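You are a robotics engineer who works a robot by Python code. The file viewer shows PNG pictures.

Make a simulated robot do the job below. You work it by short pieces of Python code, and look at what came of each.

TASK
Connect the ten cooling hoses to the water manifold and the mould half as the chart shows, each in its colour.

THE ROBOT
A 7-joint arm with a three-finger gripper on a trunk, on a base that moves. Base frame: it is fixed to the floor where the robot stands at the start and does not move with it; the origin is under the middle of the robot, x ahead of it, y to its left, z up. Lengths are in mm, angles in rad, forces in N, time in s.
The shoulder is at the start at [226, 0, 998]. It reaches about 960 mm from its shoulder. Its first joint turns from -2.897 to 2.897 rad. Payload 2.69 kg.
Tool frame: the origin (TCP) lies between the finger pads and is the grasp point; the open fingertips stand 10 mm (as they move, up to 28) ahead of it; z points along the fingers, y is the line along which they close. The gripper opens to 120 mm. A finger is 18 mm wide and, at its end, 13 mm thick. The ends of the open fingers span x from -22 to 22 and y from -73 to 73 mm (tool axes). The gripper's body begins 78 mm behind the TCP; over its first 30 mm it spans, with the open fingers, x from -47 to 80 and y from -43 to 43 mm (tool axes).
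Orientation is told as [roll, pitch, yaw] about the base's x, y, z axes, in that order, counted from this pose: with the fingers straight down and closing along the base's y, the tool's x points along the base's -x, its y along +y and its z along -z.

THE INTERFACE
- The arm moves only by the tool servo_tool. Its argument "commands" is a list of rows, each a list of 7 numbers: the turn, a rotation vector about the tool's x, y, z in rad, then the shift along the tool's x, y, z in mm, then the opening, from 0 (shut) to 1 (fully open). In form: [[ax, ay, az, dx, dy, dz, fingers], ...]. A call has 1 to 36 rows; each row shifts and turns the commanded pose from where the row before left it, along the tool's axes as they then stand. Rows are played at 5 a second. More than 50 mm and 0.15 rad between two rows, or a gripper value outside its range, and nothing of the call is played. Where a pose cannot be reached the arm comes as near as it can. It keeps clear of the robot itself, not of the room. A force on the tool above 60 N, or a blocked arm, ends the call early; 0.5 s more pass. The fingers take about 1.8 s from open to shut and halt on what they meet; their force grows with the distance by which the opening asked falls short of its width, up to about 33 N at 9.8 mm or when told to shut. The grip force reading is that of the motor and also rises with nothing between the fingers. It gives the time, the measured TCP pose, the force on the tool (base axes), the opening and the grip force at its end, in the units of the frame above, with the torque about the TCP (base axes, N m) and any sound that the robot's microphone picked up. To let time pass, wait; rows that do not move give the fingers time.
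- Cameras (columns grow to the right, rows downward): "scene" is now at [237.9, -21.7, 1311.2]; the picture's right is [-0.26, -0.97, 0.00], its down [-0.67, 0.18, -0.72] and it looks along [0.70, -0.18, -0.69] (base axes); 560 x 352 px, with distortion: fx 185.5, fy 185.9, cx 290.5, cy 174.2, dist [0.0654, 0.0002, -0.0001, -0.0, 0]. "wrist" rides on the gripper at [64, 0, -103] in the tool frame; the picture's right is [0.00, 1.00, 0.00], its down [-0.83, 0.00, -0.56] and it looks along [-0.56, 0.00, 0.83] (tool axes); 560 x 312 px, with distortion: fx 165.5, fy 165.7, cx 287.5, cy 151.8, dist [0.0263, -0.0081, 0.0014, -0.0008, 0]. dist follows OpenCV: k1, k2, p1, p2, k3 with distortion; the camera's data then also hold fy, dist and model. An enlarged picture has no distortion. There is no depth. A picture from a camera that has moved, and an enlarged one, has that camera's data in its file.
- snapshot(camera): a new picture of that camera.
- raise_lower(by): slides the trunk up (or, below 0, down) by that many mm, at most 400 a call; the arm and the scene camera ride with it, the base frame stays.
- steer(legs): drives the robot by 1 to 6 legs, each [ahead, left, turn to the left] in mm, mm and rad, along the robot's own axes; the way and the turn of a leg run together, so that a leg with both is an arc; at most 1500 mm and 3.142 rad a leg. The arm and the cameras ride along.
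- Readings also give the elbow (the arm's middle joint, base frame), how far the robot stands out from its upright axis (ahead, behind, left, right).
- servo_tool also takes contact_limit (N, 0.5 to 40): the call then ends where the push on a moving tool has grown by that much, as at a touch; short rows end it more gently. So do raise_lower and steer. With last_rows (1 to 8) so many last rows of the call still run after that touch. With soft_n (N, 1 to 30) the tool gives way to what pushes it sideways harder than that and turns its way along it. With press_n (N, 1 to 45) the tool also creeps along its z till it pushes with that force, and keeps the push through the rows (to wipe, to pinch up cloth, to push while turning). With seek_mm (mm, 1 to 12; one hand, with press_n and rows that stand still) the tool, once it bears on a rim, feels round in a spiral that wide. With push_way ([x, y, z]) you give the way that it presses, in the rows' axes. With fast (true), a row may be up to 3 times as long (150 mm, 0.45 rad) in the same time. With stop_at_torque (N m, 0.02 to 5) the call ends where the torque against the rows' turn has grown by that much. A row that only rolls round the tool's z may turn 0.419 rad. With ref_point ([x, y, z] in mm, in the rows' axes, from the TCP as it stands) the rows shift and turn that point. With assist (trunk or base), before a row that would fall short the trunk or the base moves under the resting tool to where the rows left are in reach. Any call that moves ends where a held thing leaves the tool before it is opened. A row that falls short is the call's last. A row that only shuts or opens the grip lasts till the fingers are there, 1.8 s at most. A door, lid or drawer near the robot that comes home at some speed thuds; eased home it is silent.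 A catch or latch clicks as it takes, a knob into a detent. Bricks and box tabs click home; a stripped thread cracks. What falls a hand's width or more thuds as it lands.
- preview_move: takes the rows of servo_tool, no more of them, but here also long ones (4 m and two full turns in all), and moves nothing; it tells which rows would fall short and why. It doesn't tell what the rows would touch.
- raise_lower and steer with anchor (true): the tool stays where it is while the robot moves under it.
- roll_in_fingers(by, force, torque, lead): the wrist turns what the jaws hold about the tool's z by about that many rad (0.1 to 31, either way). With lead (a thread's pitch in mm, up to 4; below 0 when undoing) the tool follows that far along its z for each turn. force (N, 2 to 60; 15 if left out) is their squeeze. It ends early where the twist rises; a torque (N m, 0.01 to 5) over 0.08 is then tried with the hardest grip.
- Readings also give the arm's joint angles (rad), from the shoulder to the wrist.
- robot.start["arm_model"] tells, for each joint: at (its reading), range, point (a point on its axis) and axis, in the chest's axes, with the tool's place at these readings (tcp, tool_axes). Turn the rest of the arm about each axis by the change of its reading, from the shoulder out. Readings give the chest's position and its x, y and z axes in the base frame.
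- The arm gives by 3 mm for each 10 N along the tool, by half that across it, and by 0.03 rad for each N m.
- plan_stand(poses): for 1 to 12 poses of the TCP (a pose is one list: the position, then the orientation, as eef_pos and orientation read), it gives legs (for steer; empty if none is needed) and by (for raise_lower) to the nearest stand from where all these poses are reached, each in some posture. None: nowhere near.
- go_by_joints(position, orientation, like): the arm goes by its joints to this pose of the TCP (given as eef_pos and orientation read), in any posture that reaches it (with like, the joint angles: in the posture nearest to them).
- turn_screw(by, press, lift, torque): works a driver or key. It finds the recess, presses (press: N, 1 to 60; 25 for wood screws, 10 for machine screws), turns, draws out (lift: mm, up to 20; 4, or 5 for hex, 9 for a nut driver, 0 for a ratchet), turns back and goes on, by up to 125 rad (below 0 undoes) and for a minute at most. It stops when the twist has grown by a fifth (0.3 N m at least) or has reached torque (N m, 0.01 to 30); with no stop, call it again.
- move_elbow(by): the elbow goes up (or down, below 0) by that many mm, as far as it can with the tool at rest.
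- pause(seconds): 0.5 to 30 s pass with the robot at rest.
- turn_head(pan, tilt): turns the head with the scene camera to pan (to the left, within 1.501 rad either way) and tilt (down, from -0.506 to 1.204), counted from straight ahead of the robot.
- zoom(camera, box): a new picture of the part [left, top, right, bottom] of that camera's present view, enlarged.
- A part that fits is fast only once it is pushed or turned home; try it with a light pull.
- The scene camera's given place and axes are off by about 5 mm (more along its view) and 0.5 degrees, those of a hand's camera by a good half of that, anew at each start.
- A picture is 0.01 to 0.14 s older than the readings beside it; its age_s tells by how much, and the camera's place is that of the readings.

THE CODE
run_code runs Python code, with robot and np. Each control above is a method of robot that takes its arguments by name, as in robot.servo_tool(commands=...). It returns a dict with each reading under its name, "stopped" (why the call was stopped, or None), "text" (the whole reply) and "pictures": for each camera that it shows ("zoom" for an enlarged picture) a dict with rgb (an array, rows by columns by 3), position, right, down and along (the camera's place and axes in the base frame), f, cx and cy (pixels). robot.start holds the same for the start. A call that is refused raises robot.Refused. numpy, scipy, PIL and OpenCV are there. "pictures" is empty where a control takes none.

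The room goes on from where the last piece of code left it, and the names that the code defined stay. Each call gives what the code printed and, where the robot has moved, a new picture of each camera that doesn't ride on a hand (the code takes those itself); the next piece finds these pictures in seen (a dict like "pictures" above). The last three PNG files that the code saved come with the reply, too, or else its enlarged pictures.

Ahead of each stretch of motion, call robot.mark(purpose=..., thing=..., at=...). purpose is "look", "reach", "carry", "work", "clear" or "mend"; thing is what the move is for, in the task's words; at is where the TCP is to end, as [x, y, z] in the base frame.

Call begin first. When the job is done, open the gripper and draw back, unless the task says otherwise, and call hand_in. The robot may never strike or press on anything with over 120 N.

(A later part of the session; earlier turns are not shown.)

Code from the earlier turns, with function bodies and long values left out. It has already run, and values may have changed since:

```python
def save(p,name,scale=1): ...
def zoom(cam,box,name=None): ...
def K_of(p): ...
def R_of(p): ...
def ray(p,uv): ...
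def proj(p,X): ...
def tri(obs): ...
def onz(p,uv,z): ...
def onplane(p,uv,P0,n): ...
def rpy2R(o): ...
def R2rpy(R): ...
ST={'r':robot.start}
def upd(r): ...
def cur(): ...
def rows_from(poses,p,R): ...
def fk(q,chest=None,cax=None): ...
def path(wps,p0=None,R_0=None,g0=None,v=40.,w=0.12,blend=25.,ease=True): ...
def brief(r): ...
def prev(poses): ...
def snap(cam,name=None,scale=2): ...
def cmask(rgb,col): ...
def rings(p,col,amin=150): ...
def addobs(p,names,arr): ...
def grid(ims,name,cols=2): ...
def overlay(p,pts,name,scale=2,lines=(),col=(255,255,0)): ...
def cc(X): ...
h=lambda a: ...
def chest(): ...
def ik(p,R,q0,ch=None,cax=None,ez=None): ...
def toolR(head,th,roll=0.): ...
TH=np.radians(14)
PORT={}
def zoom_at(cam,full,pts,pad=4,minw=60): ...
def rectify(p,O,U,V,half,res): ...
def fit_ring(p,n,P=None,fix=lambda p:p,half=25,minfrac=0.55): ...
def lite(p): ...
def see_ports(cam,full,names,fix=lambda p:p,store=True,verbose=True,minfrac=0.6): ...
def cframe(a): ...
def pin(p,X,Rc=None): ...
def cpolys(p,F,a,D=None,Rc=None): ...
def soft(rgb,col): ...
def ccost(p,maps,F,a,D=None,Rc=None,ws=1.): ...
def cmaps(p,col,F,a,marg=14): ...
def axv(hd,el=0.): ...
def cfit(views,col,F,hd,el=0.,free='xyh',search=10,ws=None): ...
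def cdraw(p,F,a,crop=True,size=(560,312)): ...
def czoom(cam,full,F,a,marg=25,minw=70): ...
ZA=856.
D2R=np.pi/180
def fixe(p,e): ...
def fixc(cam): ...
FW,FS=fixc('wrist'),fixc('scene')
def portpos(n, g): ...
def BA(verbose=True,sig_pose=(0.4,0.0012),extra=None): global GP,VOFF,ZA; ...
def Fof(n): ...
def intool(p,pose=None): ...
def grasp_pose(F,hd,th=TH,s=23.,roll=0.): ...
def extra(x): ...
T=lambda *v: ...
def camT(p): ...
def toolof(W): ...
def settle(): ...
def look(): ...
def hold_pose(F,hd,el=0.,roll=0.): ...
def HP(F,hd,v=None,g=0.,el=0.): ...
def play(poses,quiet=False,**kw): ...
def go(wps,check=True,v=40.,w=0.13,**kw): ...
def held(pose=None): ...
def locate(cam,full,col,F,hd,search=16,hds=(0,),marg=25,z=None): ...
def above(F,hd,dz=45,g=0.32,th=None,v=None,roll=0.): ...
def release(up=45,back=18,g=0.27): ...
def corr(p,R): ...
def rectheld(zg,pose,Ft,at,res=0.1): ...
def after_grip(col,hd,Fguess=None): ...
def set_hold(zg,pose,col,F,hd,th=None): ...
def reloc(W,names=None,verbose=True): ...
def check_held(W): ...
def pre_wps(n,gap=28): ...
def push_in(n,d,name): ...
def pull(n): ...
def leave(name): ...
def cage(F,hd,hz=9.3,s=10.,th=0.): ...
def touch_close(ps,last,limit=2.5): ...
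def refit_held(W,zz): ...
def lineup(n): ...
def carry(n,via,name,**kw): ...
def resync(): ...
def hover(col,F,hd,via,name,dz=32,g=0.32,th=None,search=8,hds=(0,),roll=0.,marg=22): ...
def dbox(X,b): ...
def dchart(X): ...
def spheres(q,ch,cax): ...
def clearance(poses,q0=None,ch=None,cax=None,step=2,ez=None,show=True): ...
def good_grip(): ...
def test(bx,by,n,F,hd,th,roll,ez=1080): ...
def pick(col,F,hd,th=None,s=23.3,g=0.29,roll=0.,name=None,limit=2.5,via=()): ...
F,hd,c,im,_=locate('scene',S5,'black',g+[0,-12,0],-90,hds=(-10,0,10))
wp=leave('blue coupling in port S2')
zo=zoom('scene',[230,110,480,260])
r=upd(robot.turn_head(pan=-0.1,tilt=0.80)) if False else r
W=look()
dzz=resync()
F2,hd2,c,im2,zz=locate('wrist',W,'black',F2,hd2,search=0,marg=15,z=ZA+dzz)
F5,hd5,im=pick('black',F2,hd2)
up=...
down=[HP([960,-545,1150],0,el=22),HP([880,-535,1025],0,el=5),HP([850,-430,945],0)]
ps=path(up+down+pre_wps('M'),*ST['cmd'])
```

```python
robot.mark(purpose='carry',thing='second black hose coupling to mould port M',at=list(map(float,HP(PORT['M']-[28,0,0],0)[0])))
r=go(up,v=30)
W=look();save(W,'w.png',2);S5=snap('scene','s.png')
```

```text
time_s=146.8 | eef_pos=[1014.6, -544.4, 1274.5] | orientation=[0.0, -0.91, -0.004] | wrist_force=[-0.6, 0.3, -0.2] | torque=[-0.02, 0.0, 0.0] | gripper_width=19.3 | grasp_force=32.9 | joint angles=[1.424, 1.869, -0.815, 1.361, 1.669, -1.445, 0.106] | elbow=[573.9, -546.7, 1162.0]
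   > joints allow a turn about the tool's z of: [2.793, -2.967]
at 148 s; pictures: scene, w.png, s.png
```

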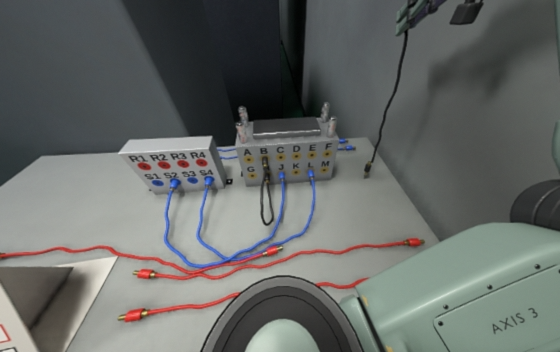

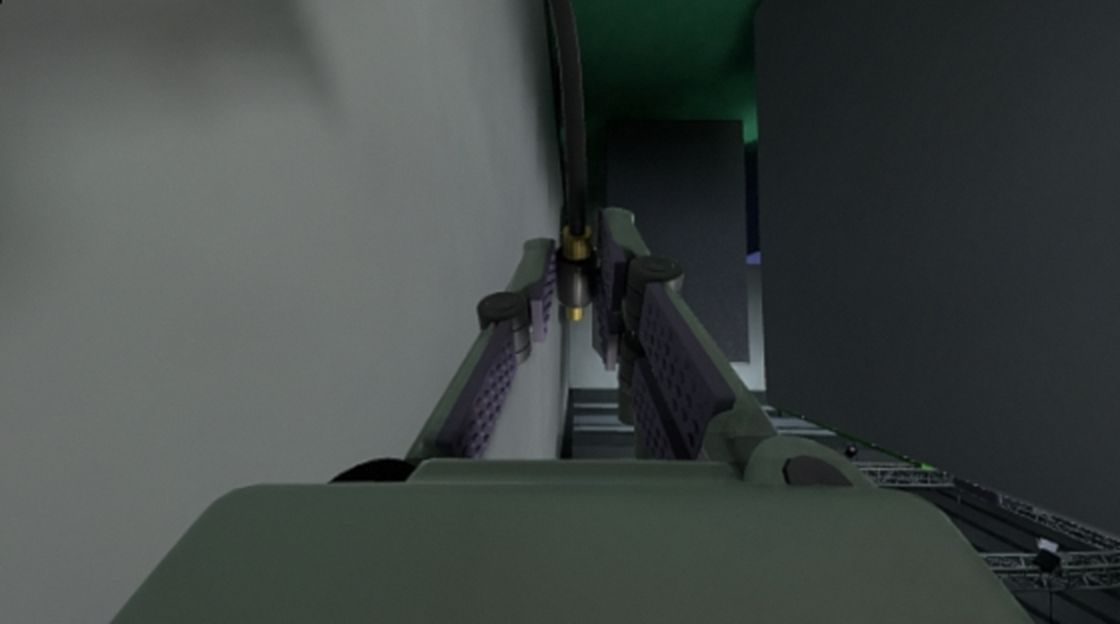

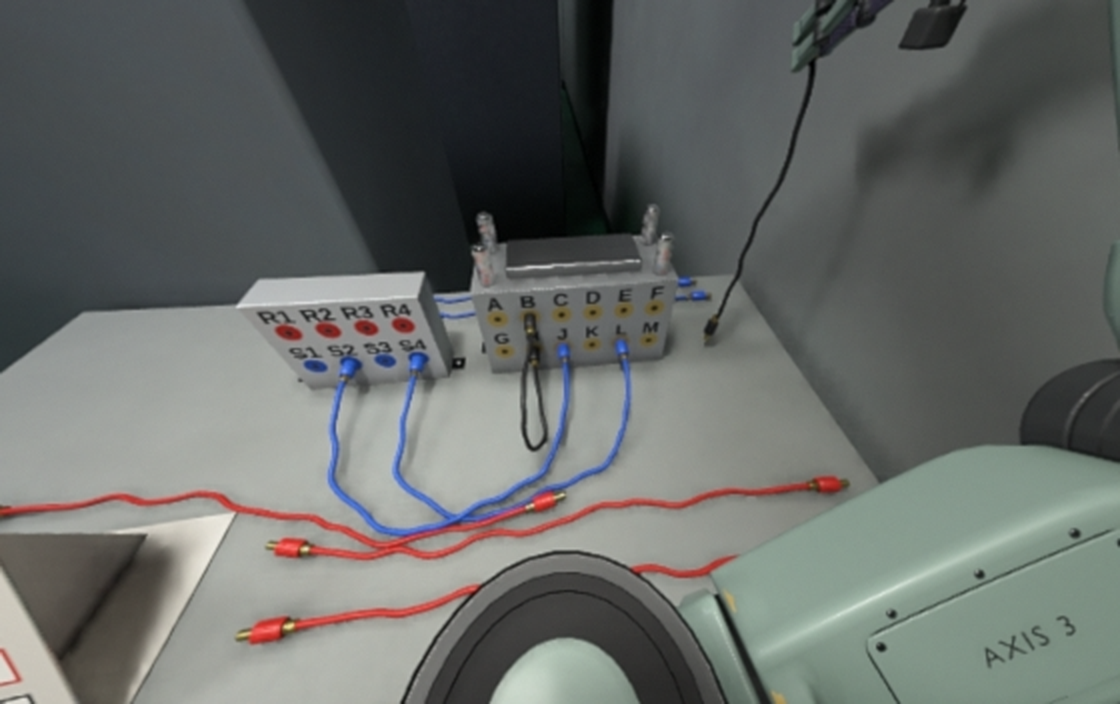

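```python
print(onz(FS(S5),h((708,345)),851))
down=[HP([985,-560,1268],0,el=36),HP([935,-565,1180],0,el=24),HP([880,-550,1035],0,el=6),HP([850,-435,945],0)]
d=carry('M',down,'second black hose coupling',v=30)
S5=snap('scene');zo=zoom('scene',[230,110,480,260]);save(zo,'z2.png',2)
```

```text
[ 966.27 -511.22  851.  ]
time_s=153.2 | eef_pos=[881.0, -385.4, 929.0] | orientation=[0.007, -0.244, -0.007] | wrist_force=[0.2, 0.2, -0.1] | torque=[-0.01, -0.02, -0.01] | gripper_width=19.3 | grasp_force=33.3 | joint angles=[1.592, 1.674, -1.258, 2.206, 1.7, -1.56, 0.649] | elbow=[524.5, -575.9, 1081.2]
   > joints allow a turn about the tool's z of: [2.269, -3.665]
reloc ['H', 'J', 'K', 'M', 'B', 'C'] shift [ 0.12  1.1  -0.51] rot [-0.39  0.17 -0.1 ] cost 1.1
M tip to port [10.62  0.51  0.62] axis [1000.     -2.98    0.11] pose-cmd [ 1.38 -0.48 -0.63]
in-hand change: along 0.3 side 0.4 yaw 0.8 deg, tip side 0.9 -443
at 153 s; pictures: scene, w.png, z1.png, z2.png
```

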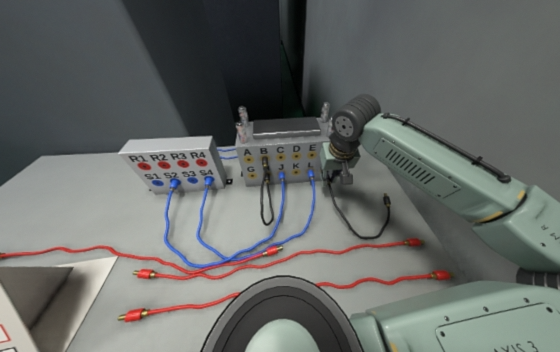

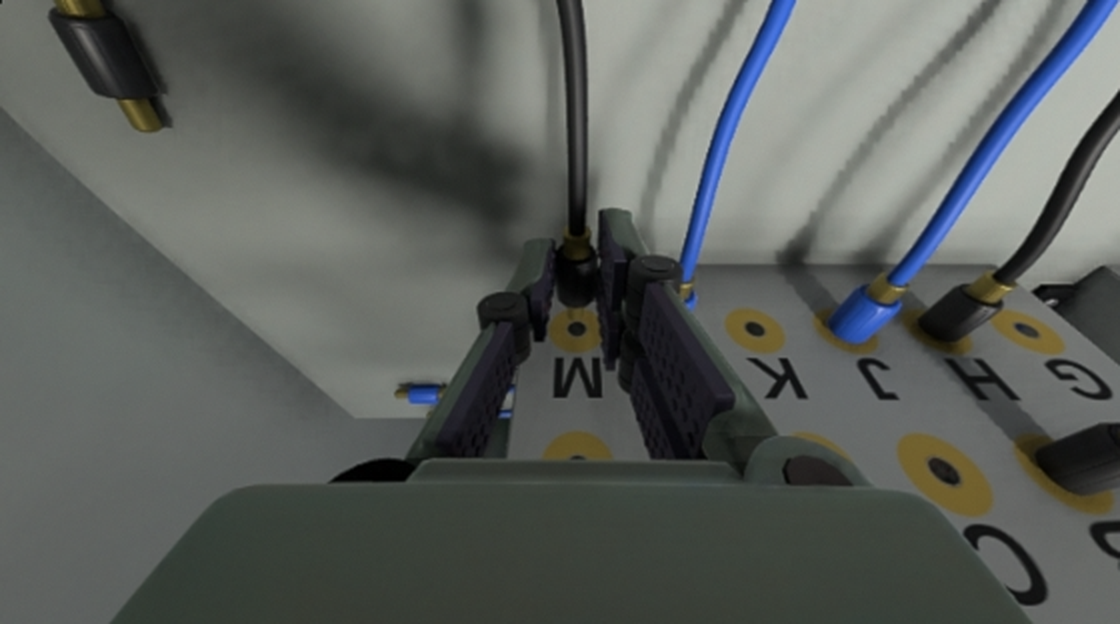

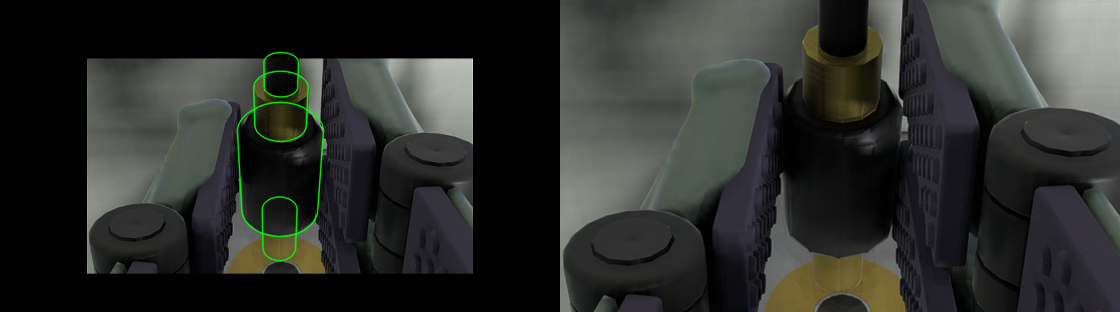

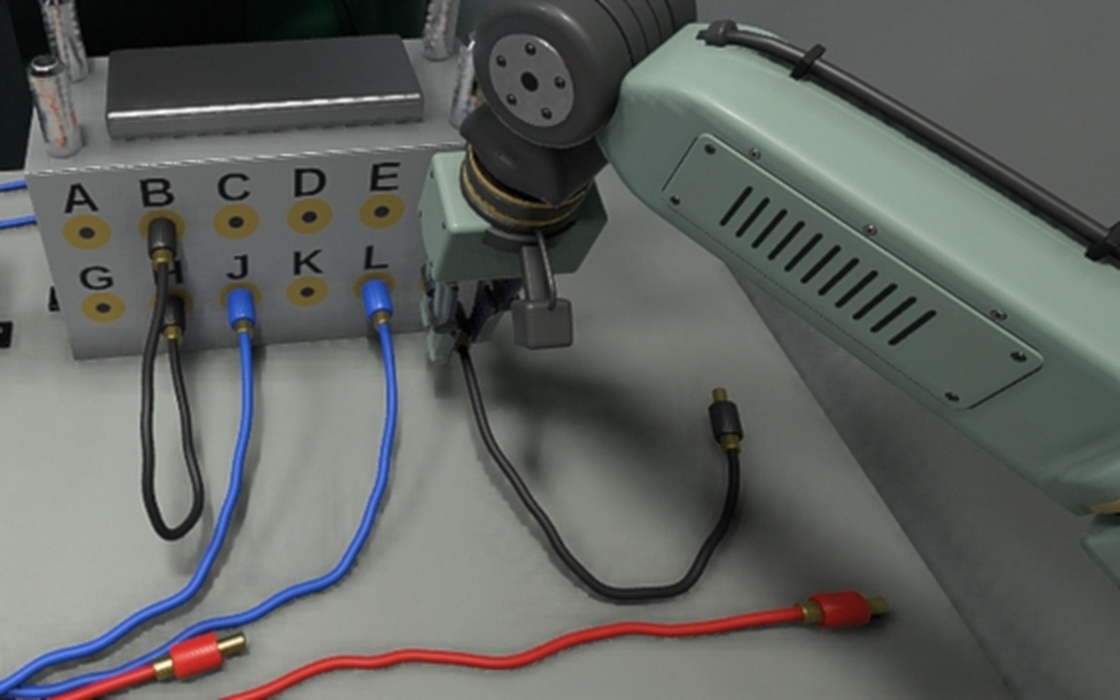

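```python
ok=push_in('M',d,'black coupling');print(ok)
S5=snap('scene');zo=zoom('scene',[280,130,440,260]);save(zo,'z1.png',2)
g=onz(FS(S5),(387,200),ZA);F,hd,c,im,_=locate('scene',S5,'black',g+[12,-3,0],-15,hds=(-15,0,15));print(g,F,hd,c);grid([im],'z2.png')
```

```text
time_s=155.4 | eef_pos=[895.5, -385.8, 928.6] | orientation=[0.008, -0.239, -0.005] | wrist_force=[-0.8, -0.1, -0.8] | torque=[0.01, 0.03, -0.02] | gripper_width=19.3 | grasp_force=32.6 | joint angles=[1.553, 1.676, -1.269, 2.168, 1.689, -1.56, 0.648] | elbow=[538.3, -572.4, 1079.6]
   > joints allow a turn about the tool's z of: [2.269, -3.665]
   > stopped in row 6: the force on the tool changed by as much as was asked; the commanded pose now lies on the row's line, as far along as the tool got
STOPPED stopped in row 6: the force on the tool changed by as much as was asked; the commanded pose now lies on the row's line, as far along as the tool got
reloc ['H', 'J', 'K', 'M', 'B', 'C', 'D', 'F'] shift [-0.39 -0.3  -0.52] rot [-0.03 -0.74 -1.28] cost 8.8
met something, gap [13.26 -0.13  0.4 ]
False
[ 827.17 -566.7   860.06] [ 836.41 -570.7   860.06] -21.01149320395972 -523.2444508709052
at 155 s; pictures: scene, z1.png, z2.png
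```

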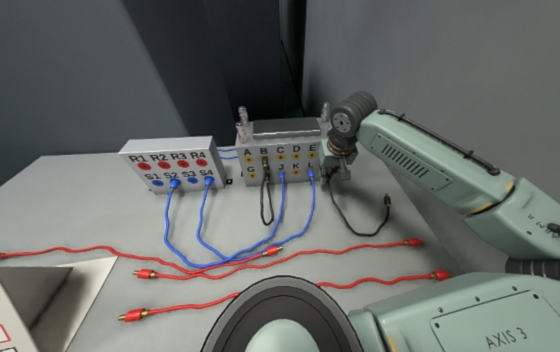

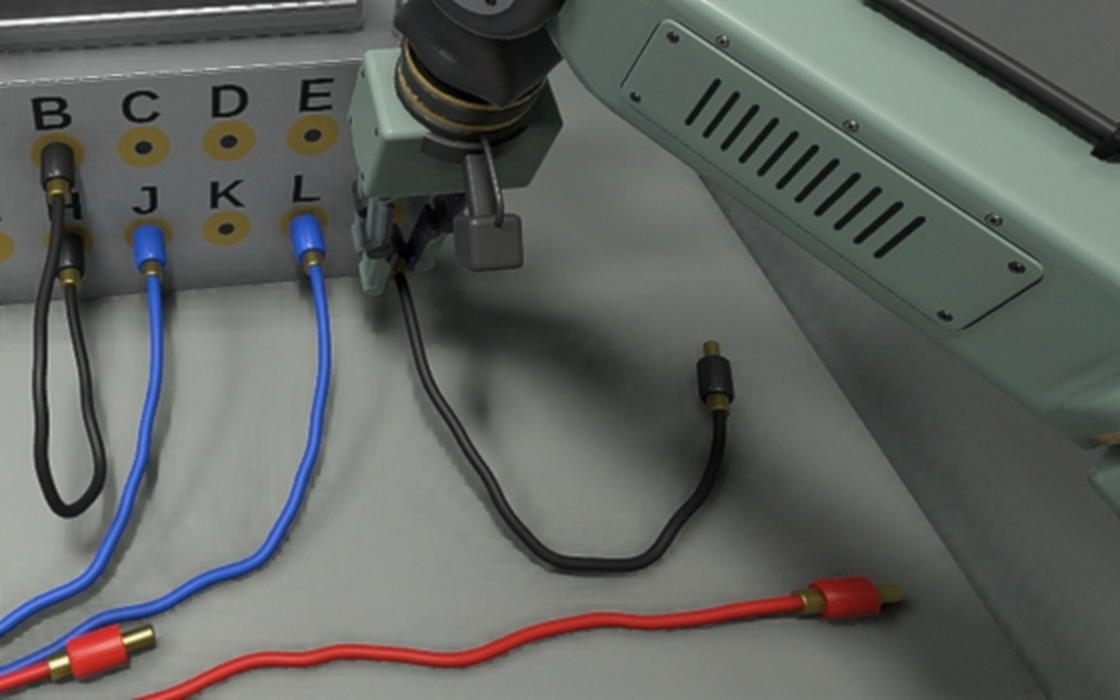

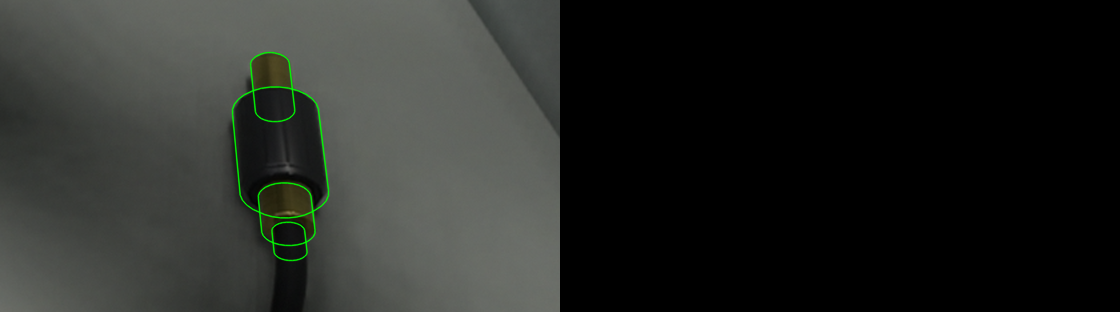

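```python
W=look();reloc(W);im,zz=check_held(W);P=PORT['M']
z8=zoom_at('wrist',FW(W),[P+[0,15,15],P+[0,-15,-15],P+[-25,10,0],P+[-25,-10,0]],minw=40);save(z8,'z1.png',2);grid([im],'z2.png')
```

```text
reloc ['H', 'J', 'K', 'M', 'B', 'C', 'D', 'F'] shift [-0.37 -0.3  -0.53] rot [ 0.   -0.72 -1.19] cost 7.9
at 155 s; pictures: z1.png, z2.png
```

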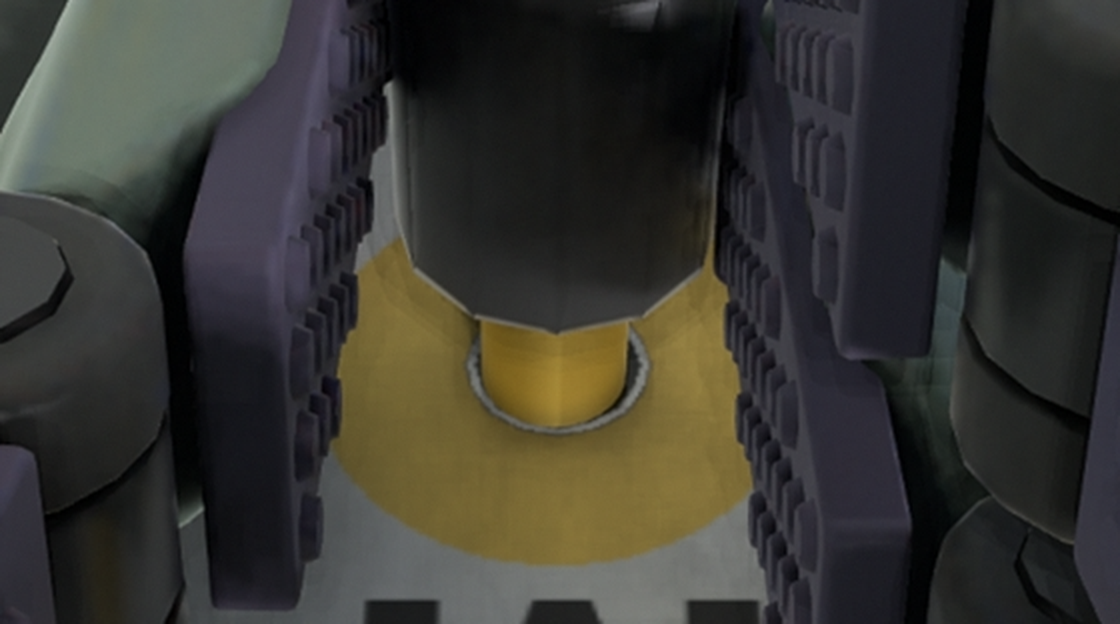

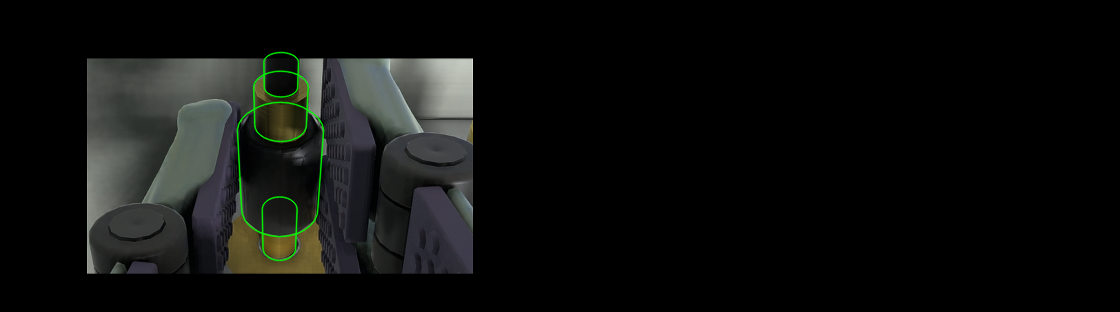

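```python
ZB=-0.6
def finish(n,dy=0.,dz=0.):
    xf,y,z_,Rc=ST['ins'];y+=dy;z_+=dz;ST['ins']=(xf,y,z_,Rc);Q=lambda gap:(np.array([xf-gap,y,z_]),Rc,0.)
    g0=xf-ST['cmd'][0][0]
    r=play([Q(g) for g in(11,8,5,2,-1,-3.5,-6,-7,-7) if g<g0-1],contact_limit=28)
    if 'snap' not in r['text']:
        W=look();reloc(W);Fh,ah=held();print('NO SNAP, gap',PORT[n]-Fh);return False
    return pull(n)
def push_in(n,d,name):
    pc,Rc=ST['cmd'];y,z_=pc[1]+d[1],pc[2]+d[2]+ZB;xf=pc[0]+d[0]+16;ST['ins']=(xf,y,z_,Rc)
    robot.mark(purpose='work',thing=f'push {name} into port {n}',at=[float(xf),float(y),float(z_)])
    Q=lambda gap:(np.array([xf-gap,y,z_]),Rc,0.)
    g0=d[0]+16;gaps=[g for g in np.linspace(g0,18,max(2,int(np.ceil((g0-18)/4))+1))[1:]]+[15.5,13,10.5]
    r=play([Q(g) for g in gaps],contact_limit=6,quiet=True)
    if r.get('stopped'):
        brief(r);W=look();reloc(W);Fh,ah=held();gap=PORT[n]-Fh;print('met something, gap',gap)
        if gap[0]>13.8: return False
    return finish(n)
ok=finish('M',0.2,-0.7);print(ok)
S5=snap('scene');F,hd,c,im,_=locate('scene',S5,'black',F,hd,hds=(-8,0,8),search=12);print(F,hd,c);grid([im],'z2.png')
```

```text
time_s=157.2 | eef_pos=[909.8, -385.3, 929.6] | orientation=[0.01, -0.225, -0.002] | wrist_force=[-18.2, 1.9, 0.9] | torque=[0.03, 0.34, 0.15] | gripper_width=19.3 | grasp_force=32.8 | joint angles=[1.508, 1.679, -1.283, 2.115, 1.689, -1.573, 0.634] | elbow=[557.0, -572.2, 1082.5]
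   > joints allow a turn about the tool's z of: [2.269, -3.491]
reloc ['H', 'J', 'K', 'C', 'D', 'F'] shift [-0.17  2.25  0.6 ] rot [ 1.11 -0.2  -1.04] cost 2.1
NO SNAP, gap [ 0.25 -0.42  0.56]
False
[ 835.35 -573.73  860.06] -26.205629707231697 -523.1838470465739
at 157 s; pictures: scene, z2.png
```

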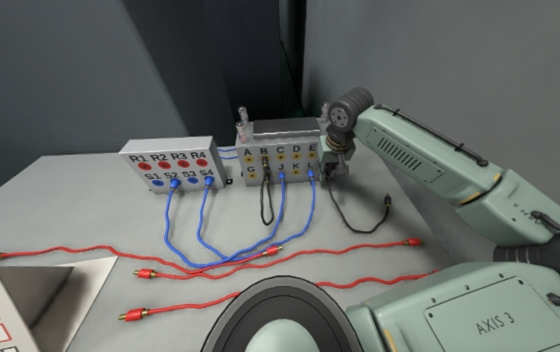

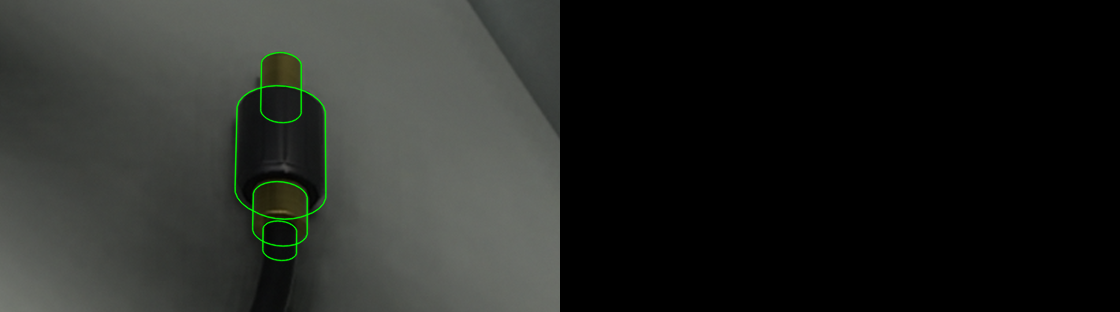

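```python
W=look();reloc(W);im,zz=check_held(W);ST['refit']=refit_held(W,zz)
z8=zoom_at('wrist',FW(W),[P+[0,18,18],P+[0,-18,-18],P+[-40,10,0],P+[-40,-10,0]],minw=40);save(z8,'z1.png',2)
zs=zoom_at('scene',FS(S5),[P+[0,30,30],P+[0,-30,-30],P+[-50,10,0]],minw=30);grid([im,zs['rgb']],'z2.png')
```

```text
reloc ['H', 'J', 'K', 'C', 'D', 'F'] shift [-0.17  2.26  0.6 ] rot [ 1.11 -0.25 -1.03] cost 2.3
in-hand change: along 0.2 side 0.6 yaw 1.6 deg, tip side 1.5 -361
at 157 s; pictures: z1.png, z2.png
```

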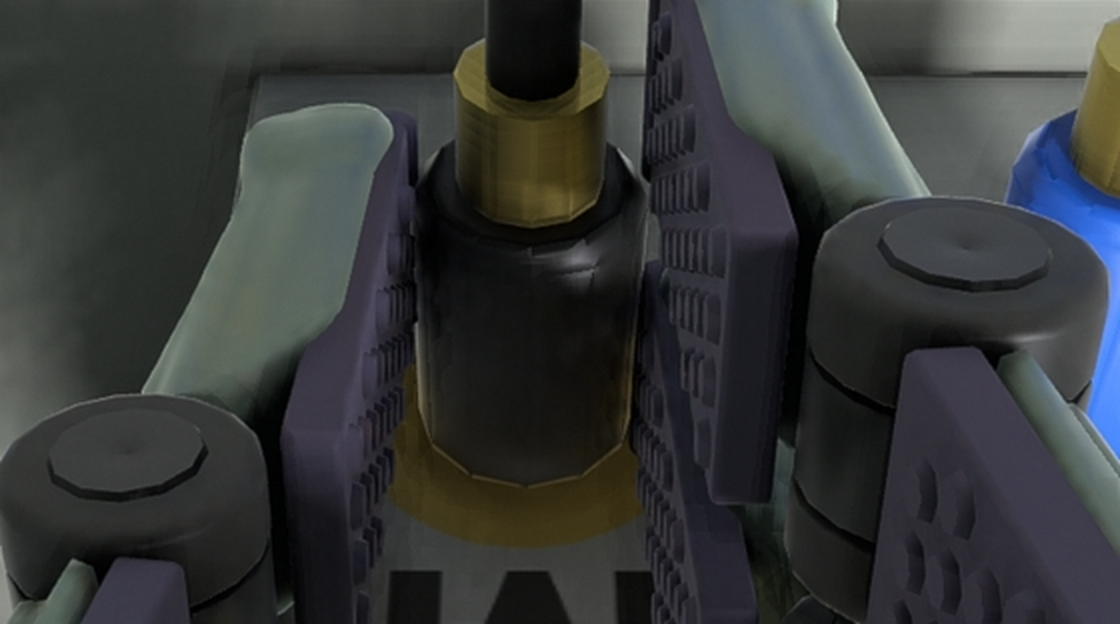

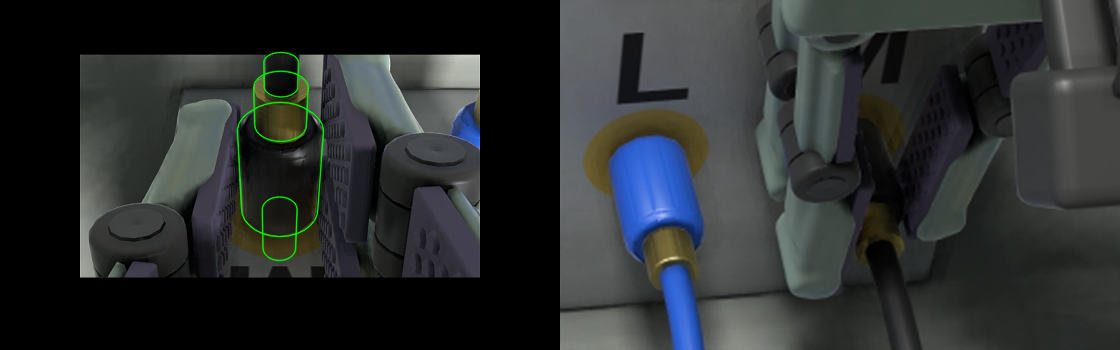

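```python
xf,y,z_,Rc=ST['ins'];Q=lambda gap:(np.array([xf-gap,y,z_]),Rc,0.)
r=play([Q(g) for g in(-8.5,-10,-10,-10)],contact_limit=12)
W=look();reloc(W);print(PORT['M']-held()[0])
z8=zoom_at('wrist',FW(W),[P+[0,18,18],P+[0,-18,-18],P+[-40,10,0],P+[-40,-10,0]],minw=40);save(z8,'z1.png',2)
```

```text
time_s=158.2 | eef_pos=[910.1, -385.4, 929.9] | orientation=[0.006, -0.218, 0.006] | wrist_force=[-26.2, -1.2, -0.6] | torque=[0.01, 0.56, 0.19] | gripper_width=19.3 | grasp_force=33.3 | joint angles=[1.501, 1.681, -1.285, 2.108, 1.691, -1.58, 0.628] | elbow=[557.0, -570.1, 1082.2]
   > mean force: [-25.78, 0.27, -0.33]
   > joints allow a turn about the tool's z of: [2.269, -3.491]
   > heard: snap
reloc ['H', 'J', 'K', 'C', 'D', 'F'] shift [ 0.48 -1.01 -1.06] rot [-1.91 -0.05  0.13] cost 1.2
[ 0.21 -0.39  0.56]
at 158 s; pictures: scene, z1.png
```

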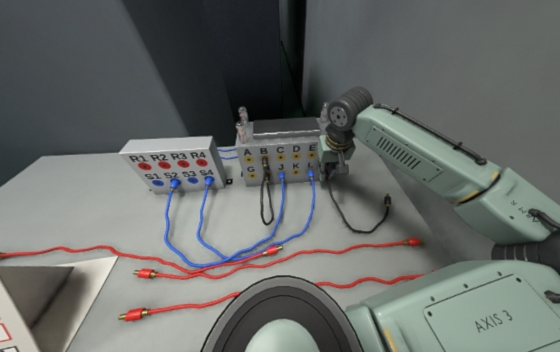

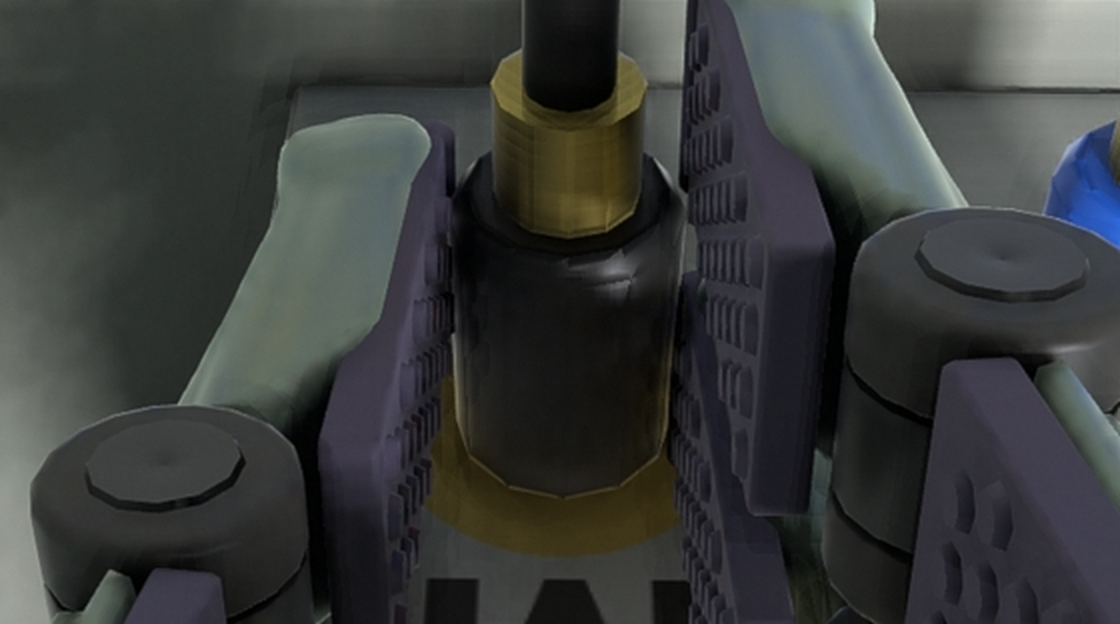

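```python
play([Q(-5)],quiet=True) if False else None
ok=pull('M');print(ok)
S5=snap('scene');F,hd,c,im,_=locate('scene',S5,'black',F,hd,hds=(-8,0,8),search=8);print(F,hd,c)
if ok:
    wp=leave('black coupling in port M')
    F2,hd2,c=hover('black',F,hd,wp+[([850,-480,965],toolR(-12*D2R,TH),0.32)],'second black hose, other coupling')
```

```text
pull force [8.69, -0.53, -3.61] gap [ 0.22 -0.4   0.59] []
True
[ 835.41 -573.69  860.06] -26.190177403176722 -515.3262251066122
time_s=161.8 | eef_pos=[809.9, -561.4, 915.4] | orientation=[0.007, -0.245, -0.46] | wrist_force=[0.2, 0.2, -0.2] | torque=[-0.01, 0.01, 0.01] | gripper_width=38.0 | grasp_force=0.1 | joint angles=[1.922, 1.607, -1.279, 2.08, 1.607, -1.604, 0.627] | elbow=[409.9, -566.1, 1055.5]
   > joints allow a turn about the tool's z of: [2.269, -3.491]
pose-cmd [-1.01 -0.08 -0.48] eef-cmd [ 0.25 -0.38  0.45]
seen [ 835.24 -573.97  859.59] -26.2 -545
at 162 s; pictures: scene, w.png, z1.png
```

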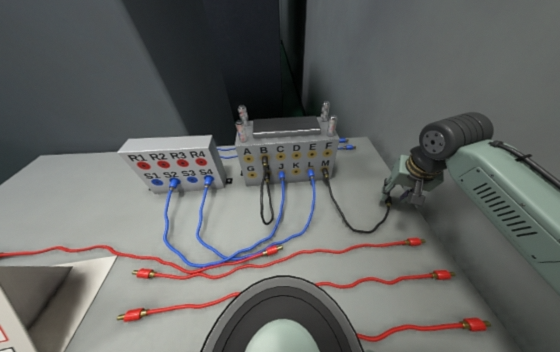

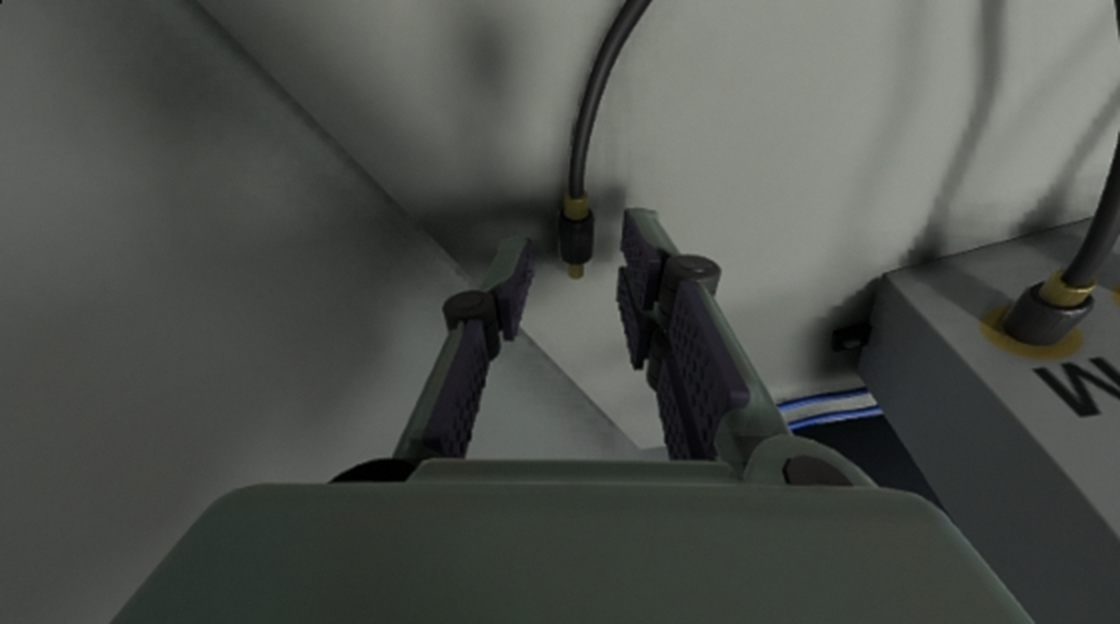

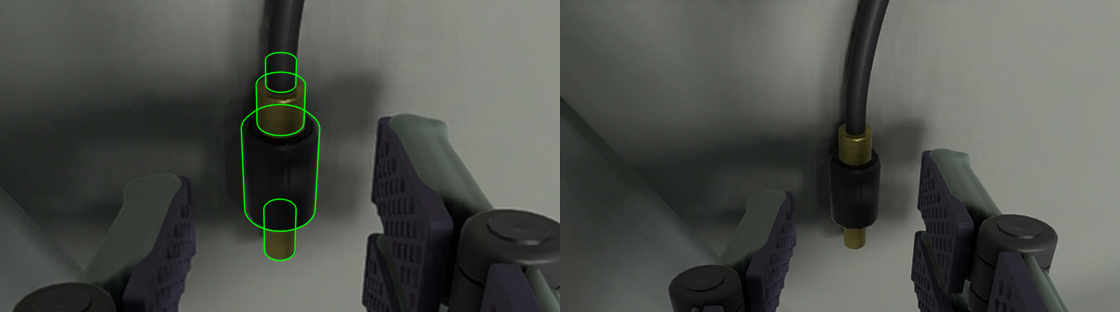

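```python
SG=24.3
F5,hd5,im=pick('black',F2,hd2,s=SG);grid([im],'z2.png')
if good_grip():
    d=carry('E',[HP(F5+[0,3,30],hd5,20),HP([835,-490,985],-12),HP([855,-375,990],0)],'second black hose coupling')
```

```text
time_s=165.4 | eef_pos=[809.5, -560.0, 882.6] | orientation=[-0.003, -0.242, -0.458] | wrist_force=[-0.3, 0.2, -0.1] | torque=[-0.02, 0.02, -0.01] | gripper_width=19.1 | grasp_force=33.0 | joint angles=[1.927, 1.559, -1.354, 2.108, 1.525, -1.571, 0.634] | elbow=[405.2, -567.9, 1040.6]
   > mean force: [-0.01, -0.13, -0.12]
   > joints allow a turn about the tool's z of: [2.443, -3.491]
   > a touch in row 8; it went on from row 13
held F [ 836.17 -573.08  858.29] hd -26.1 cost -516 | tool F [-23.73   0.43  29.15] a [-971.11    2.15  238.63] s 24.4 zg 23.3 | free fit [-23.82   0.39  29.31] TCP z 880.9 cmd z 881.8
time_s=168.2 | eef_pos=[879.7, -336.8, 997.6] | orientation=[-0.008, -0.238, -0.001] | wrist_force=[0.3, 0.3, 0.1] | torque=[-0.01, 0.0, -0.02] | gripper_width=19.1 | grasp_force=32.9 | joint angles=[1.501, 1.81, -1.124, 2.183, 1.861, -1.614, 0.768] | elbow=[556.3, -559.9, 1136.8]
   > joints allow a turn about the tool's z of: [1.047, -3.84]
reloc ['G', 'H', 'J', 'M', 'A', 'B', 'C', 'E'] shift [0.13 0.34 0.12] rot [-1.    0.23 -1.58] cost 3.1
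E tip to port [11.34  0.09  1.66] axis [999.99  -0.35  -4.37] pose-cmd [ 0.76  0.02 -1.45]
in-hand change: along 0.4 side 0.3 yaw 0.8 deg, tip side 0.8 -419
at 168 s; pictures: scene, z2.png, w.png, z1.png
```

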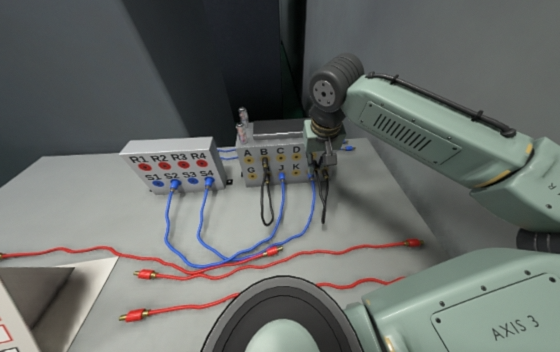

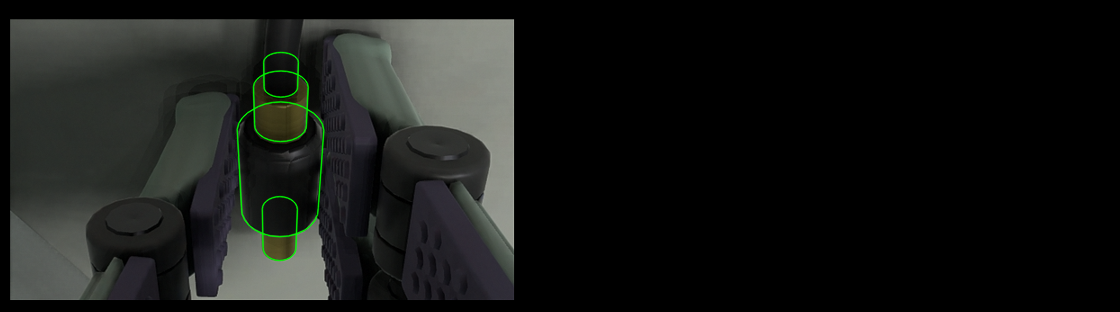

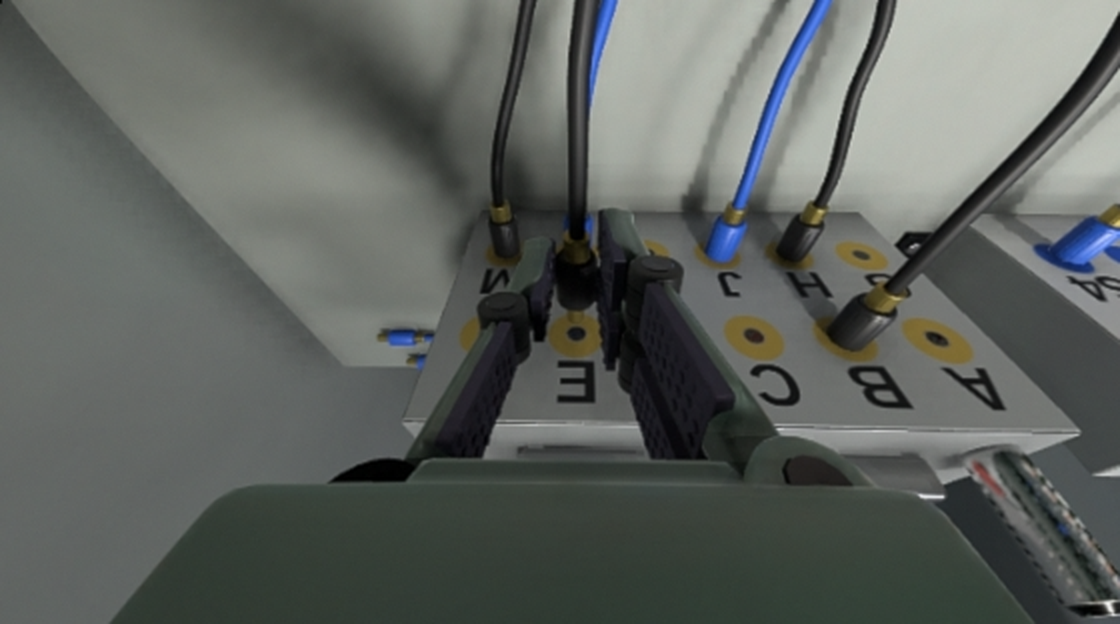

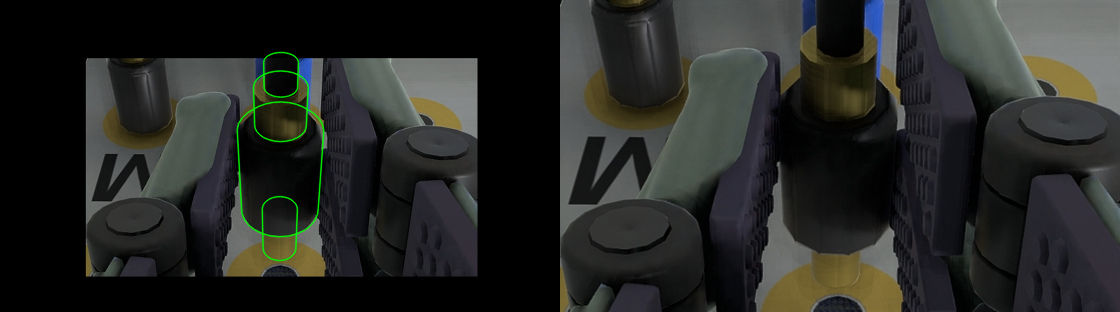

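```python
ok=push_in('E',d,'black coupling');print(ok)
F,hd,c,im,_=locate('wrist',ST['Wlast'],'blue',[1098.5,-548,ZA],-90,search=4,marg=10);print(F,hd,c);grid([im],'z2.png')
```

```text
time_s=171.6 | eef_pos=[908.4, -336.9, 999.4] | orientation=[-0.008, -0.222, 0.002] | wrist_force=[-17.4, 1.6, -3.7] | torque=[0.0, 0.4, 0.06] | gripper_width=19.1 | grasp_force=33.1 | joint angles=[1.422, 1.827, -1.175, 2.087, 1.843, -1.614, 0.742] | elbow=[584.2, -556.2, 1142.9]
   > joints allow a turn about the tool's z of: [1.222, -3.665]
   > heard: snap
pull force [8.94, 1.37, -4.03] gap [-0.81 -0.29  0.64] []
True
[1096.1  -546.    860.06] -88.88449638471515 -343.87053079033217
at 173 s; pictures: scene, z2.png
```

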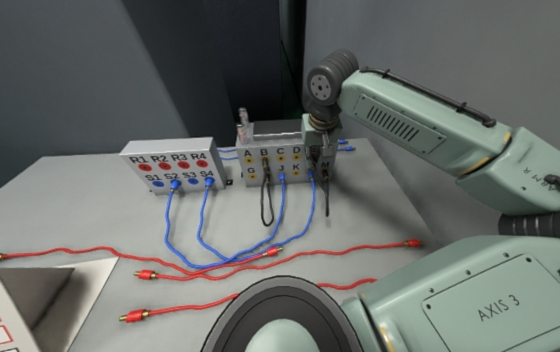

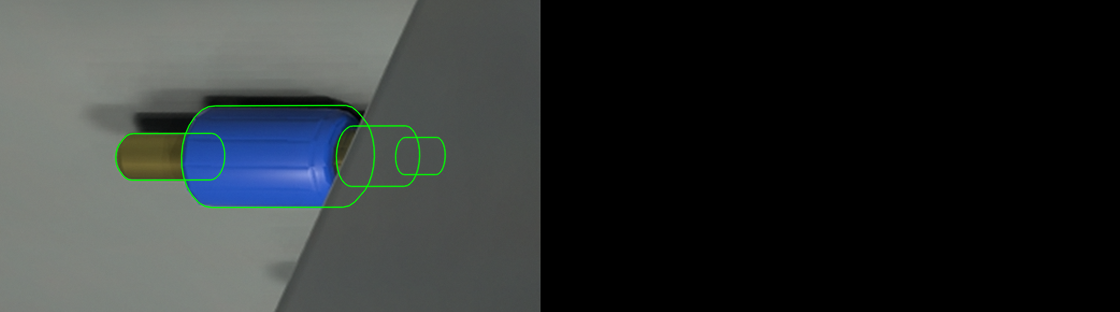

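```python
F=np.array([1098,-547,ZA]);hd=-90;TH3=13.5*D2R
pc,Rc=ST['cmd']
via=[([850,-430,1050],toolR(-10*D2R,TH),0.32),([900,-560,1030],toolR(-30*D2R,TH),0.32),([1060,-565,1000],toolR(-60*D2R,TH),0.32)]
ps=path([(pc+[-18,0,45],Rc,0.27)]+via+[above(F,hd,80,th=TH3),above(F,hd,55,th=TH3)],*ST['cmd']);clearance(ps,step=1);prev(ps)
ps=path([(pc+[-18,0,45],Rc,0.27)]+via+[above(F,hd,80,th=TH3),above(F,hd,0,th=TH3)],*ST['cmd']);clearance(ps,step=1)
```

```text
ik err 0.0 max|q| [1.68 1.86 1.55 2.12 1.93 1.74 1.67] {'mould': (15, 'cam'), 'pinFR': (28, 'body'), 'pinBR': (20, 'cam'), 'wall': (55, 'elbow'), 'plate': (52, 'cam')}
every row is in reach
ik err 0.0 max|q| [1.68 1.86 1.59 2.12 1.93 1.74 1.71] {'mould': (14, 'cam'), 'pinFR': (18, 'fore'), 'pinBR': (14, 'fore'), 'wall': (55, 'elbow'), 'plate': (52, 'cam')}
at 173 s; pictures: scene
```

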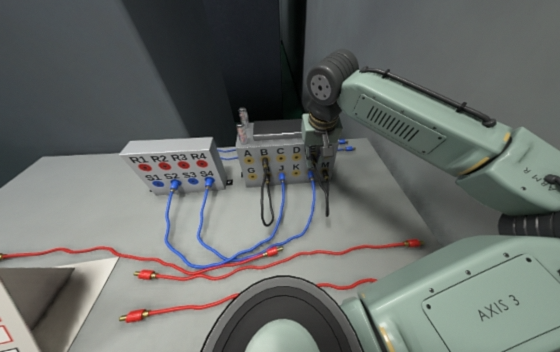

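```python
wp=leave('black coupling in port E')
F2,hd2,c=hover('blue',F,hd,wp+via,'third blue hose, behind the mould',dz=50,th=TH3)
clearance([ST['pose']]);gp,gR=grasp_pose(F2,hd2*D2R,TH3,SG);clearance([ST['pose'],(gp,gR)],step=1)
S5=snap('scene');zo=zoom('scene',[280,60,440,200]);save(zo,'z2.png',2)
```

```text
time_s=177.3 | eef_pos=[1098.2, -518.3, 933.2] | orientation=[-0.001, -0.241, -1.571] | wrist_force=[0.3, -0.4, -0.5] | torque=[-0.02, 0.01, 0.02] | gripper_width=37.9 | grasp_force=0.0 | joint angles=[0.92, 1.785, -1.548, 1.044, 1.504, -1.726, 1.674] | elbow=[738.4, -475.1, 1112.1]
   > joints allow a turn about the tool's z of: [1.222, -4.538]
pose-cmd [ 0.24 -0.62 -0.79] eef-cmd [0.2  0.24 0.38]
seen [1097.67 -548.94  859.47] -89.9 -792
ik err 0.0 max|q| [0.92 1.78 1.55 1.05 1.5  1.73 1.67] {'mould': (15, 'cam'), 'pinFR': (32, 'fore'), 'pinBR': (26, 'cam'), 'plate': (54, 'cam')}
ik err 0.0 max|q| [0.95 1.78 1.58 1.1  1.5  1.73 1.71] {'mould': (14, 'cam'), 'pinFR': (18, 'fore'), 'pinBR': (14, 'fore'), 'plate': (54, 'cam')}
at 177 s; pictures: scene, w.png, z1.png, z2.png
```

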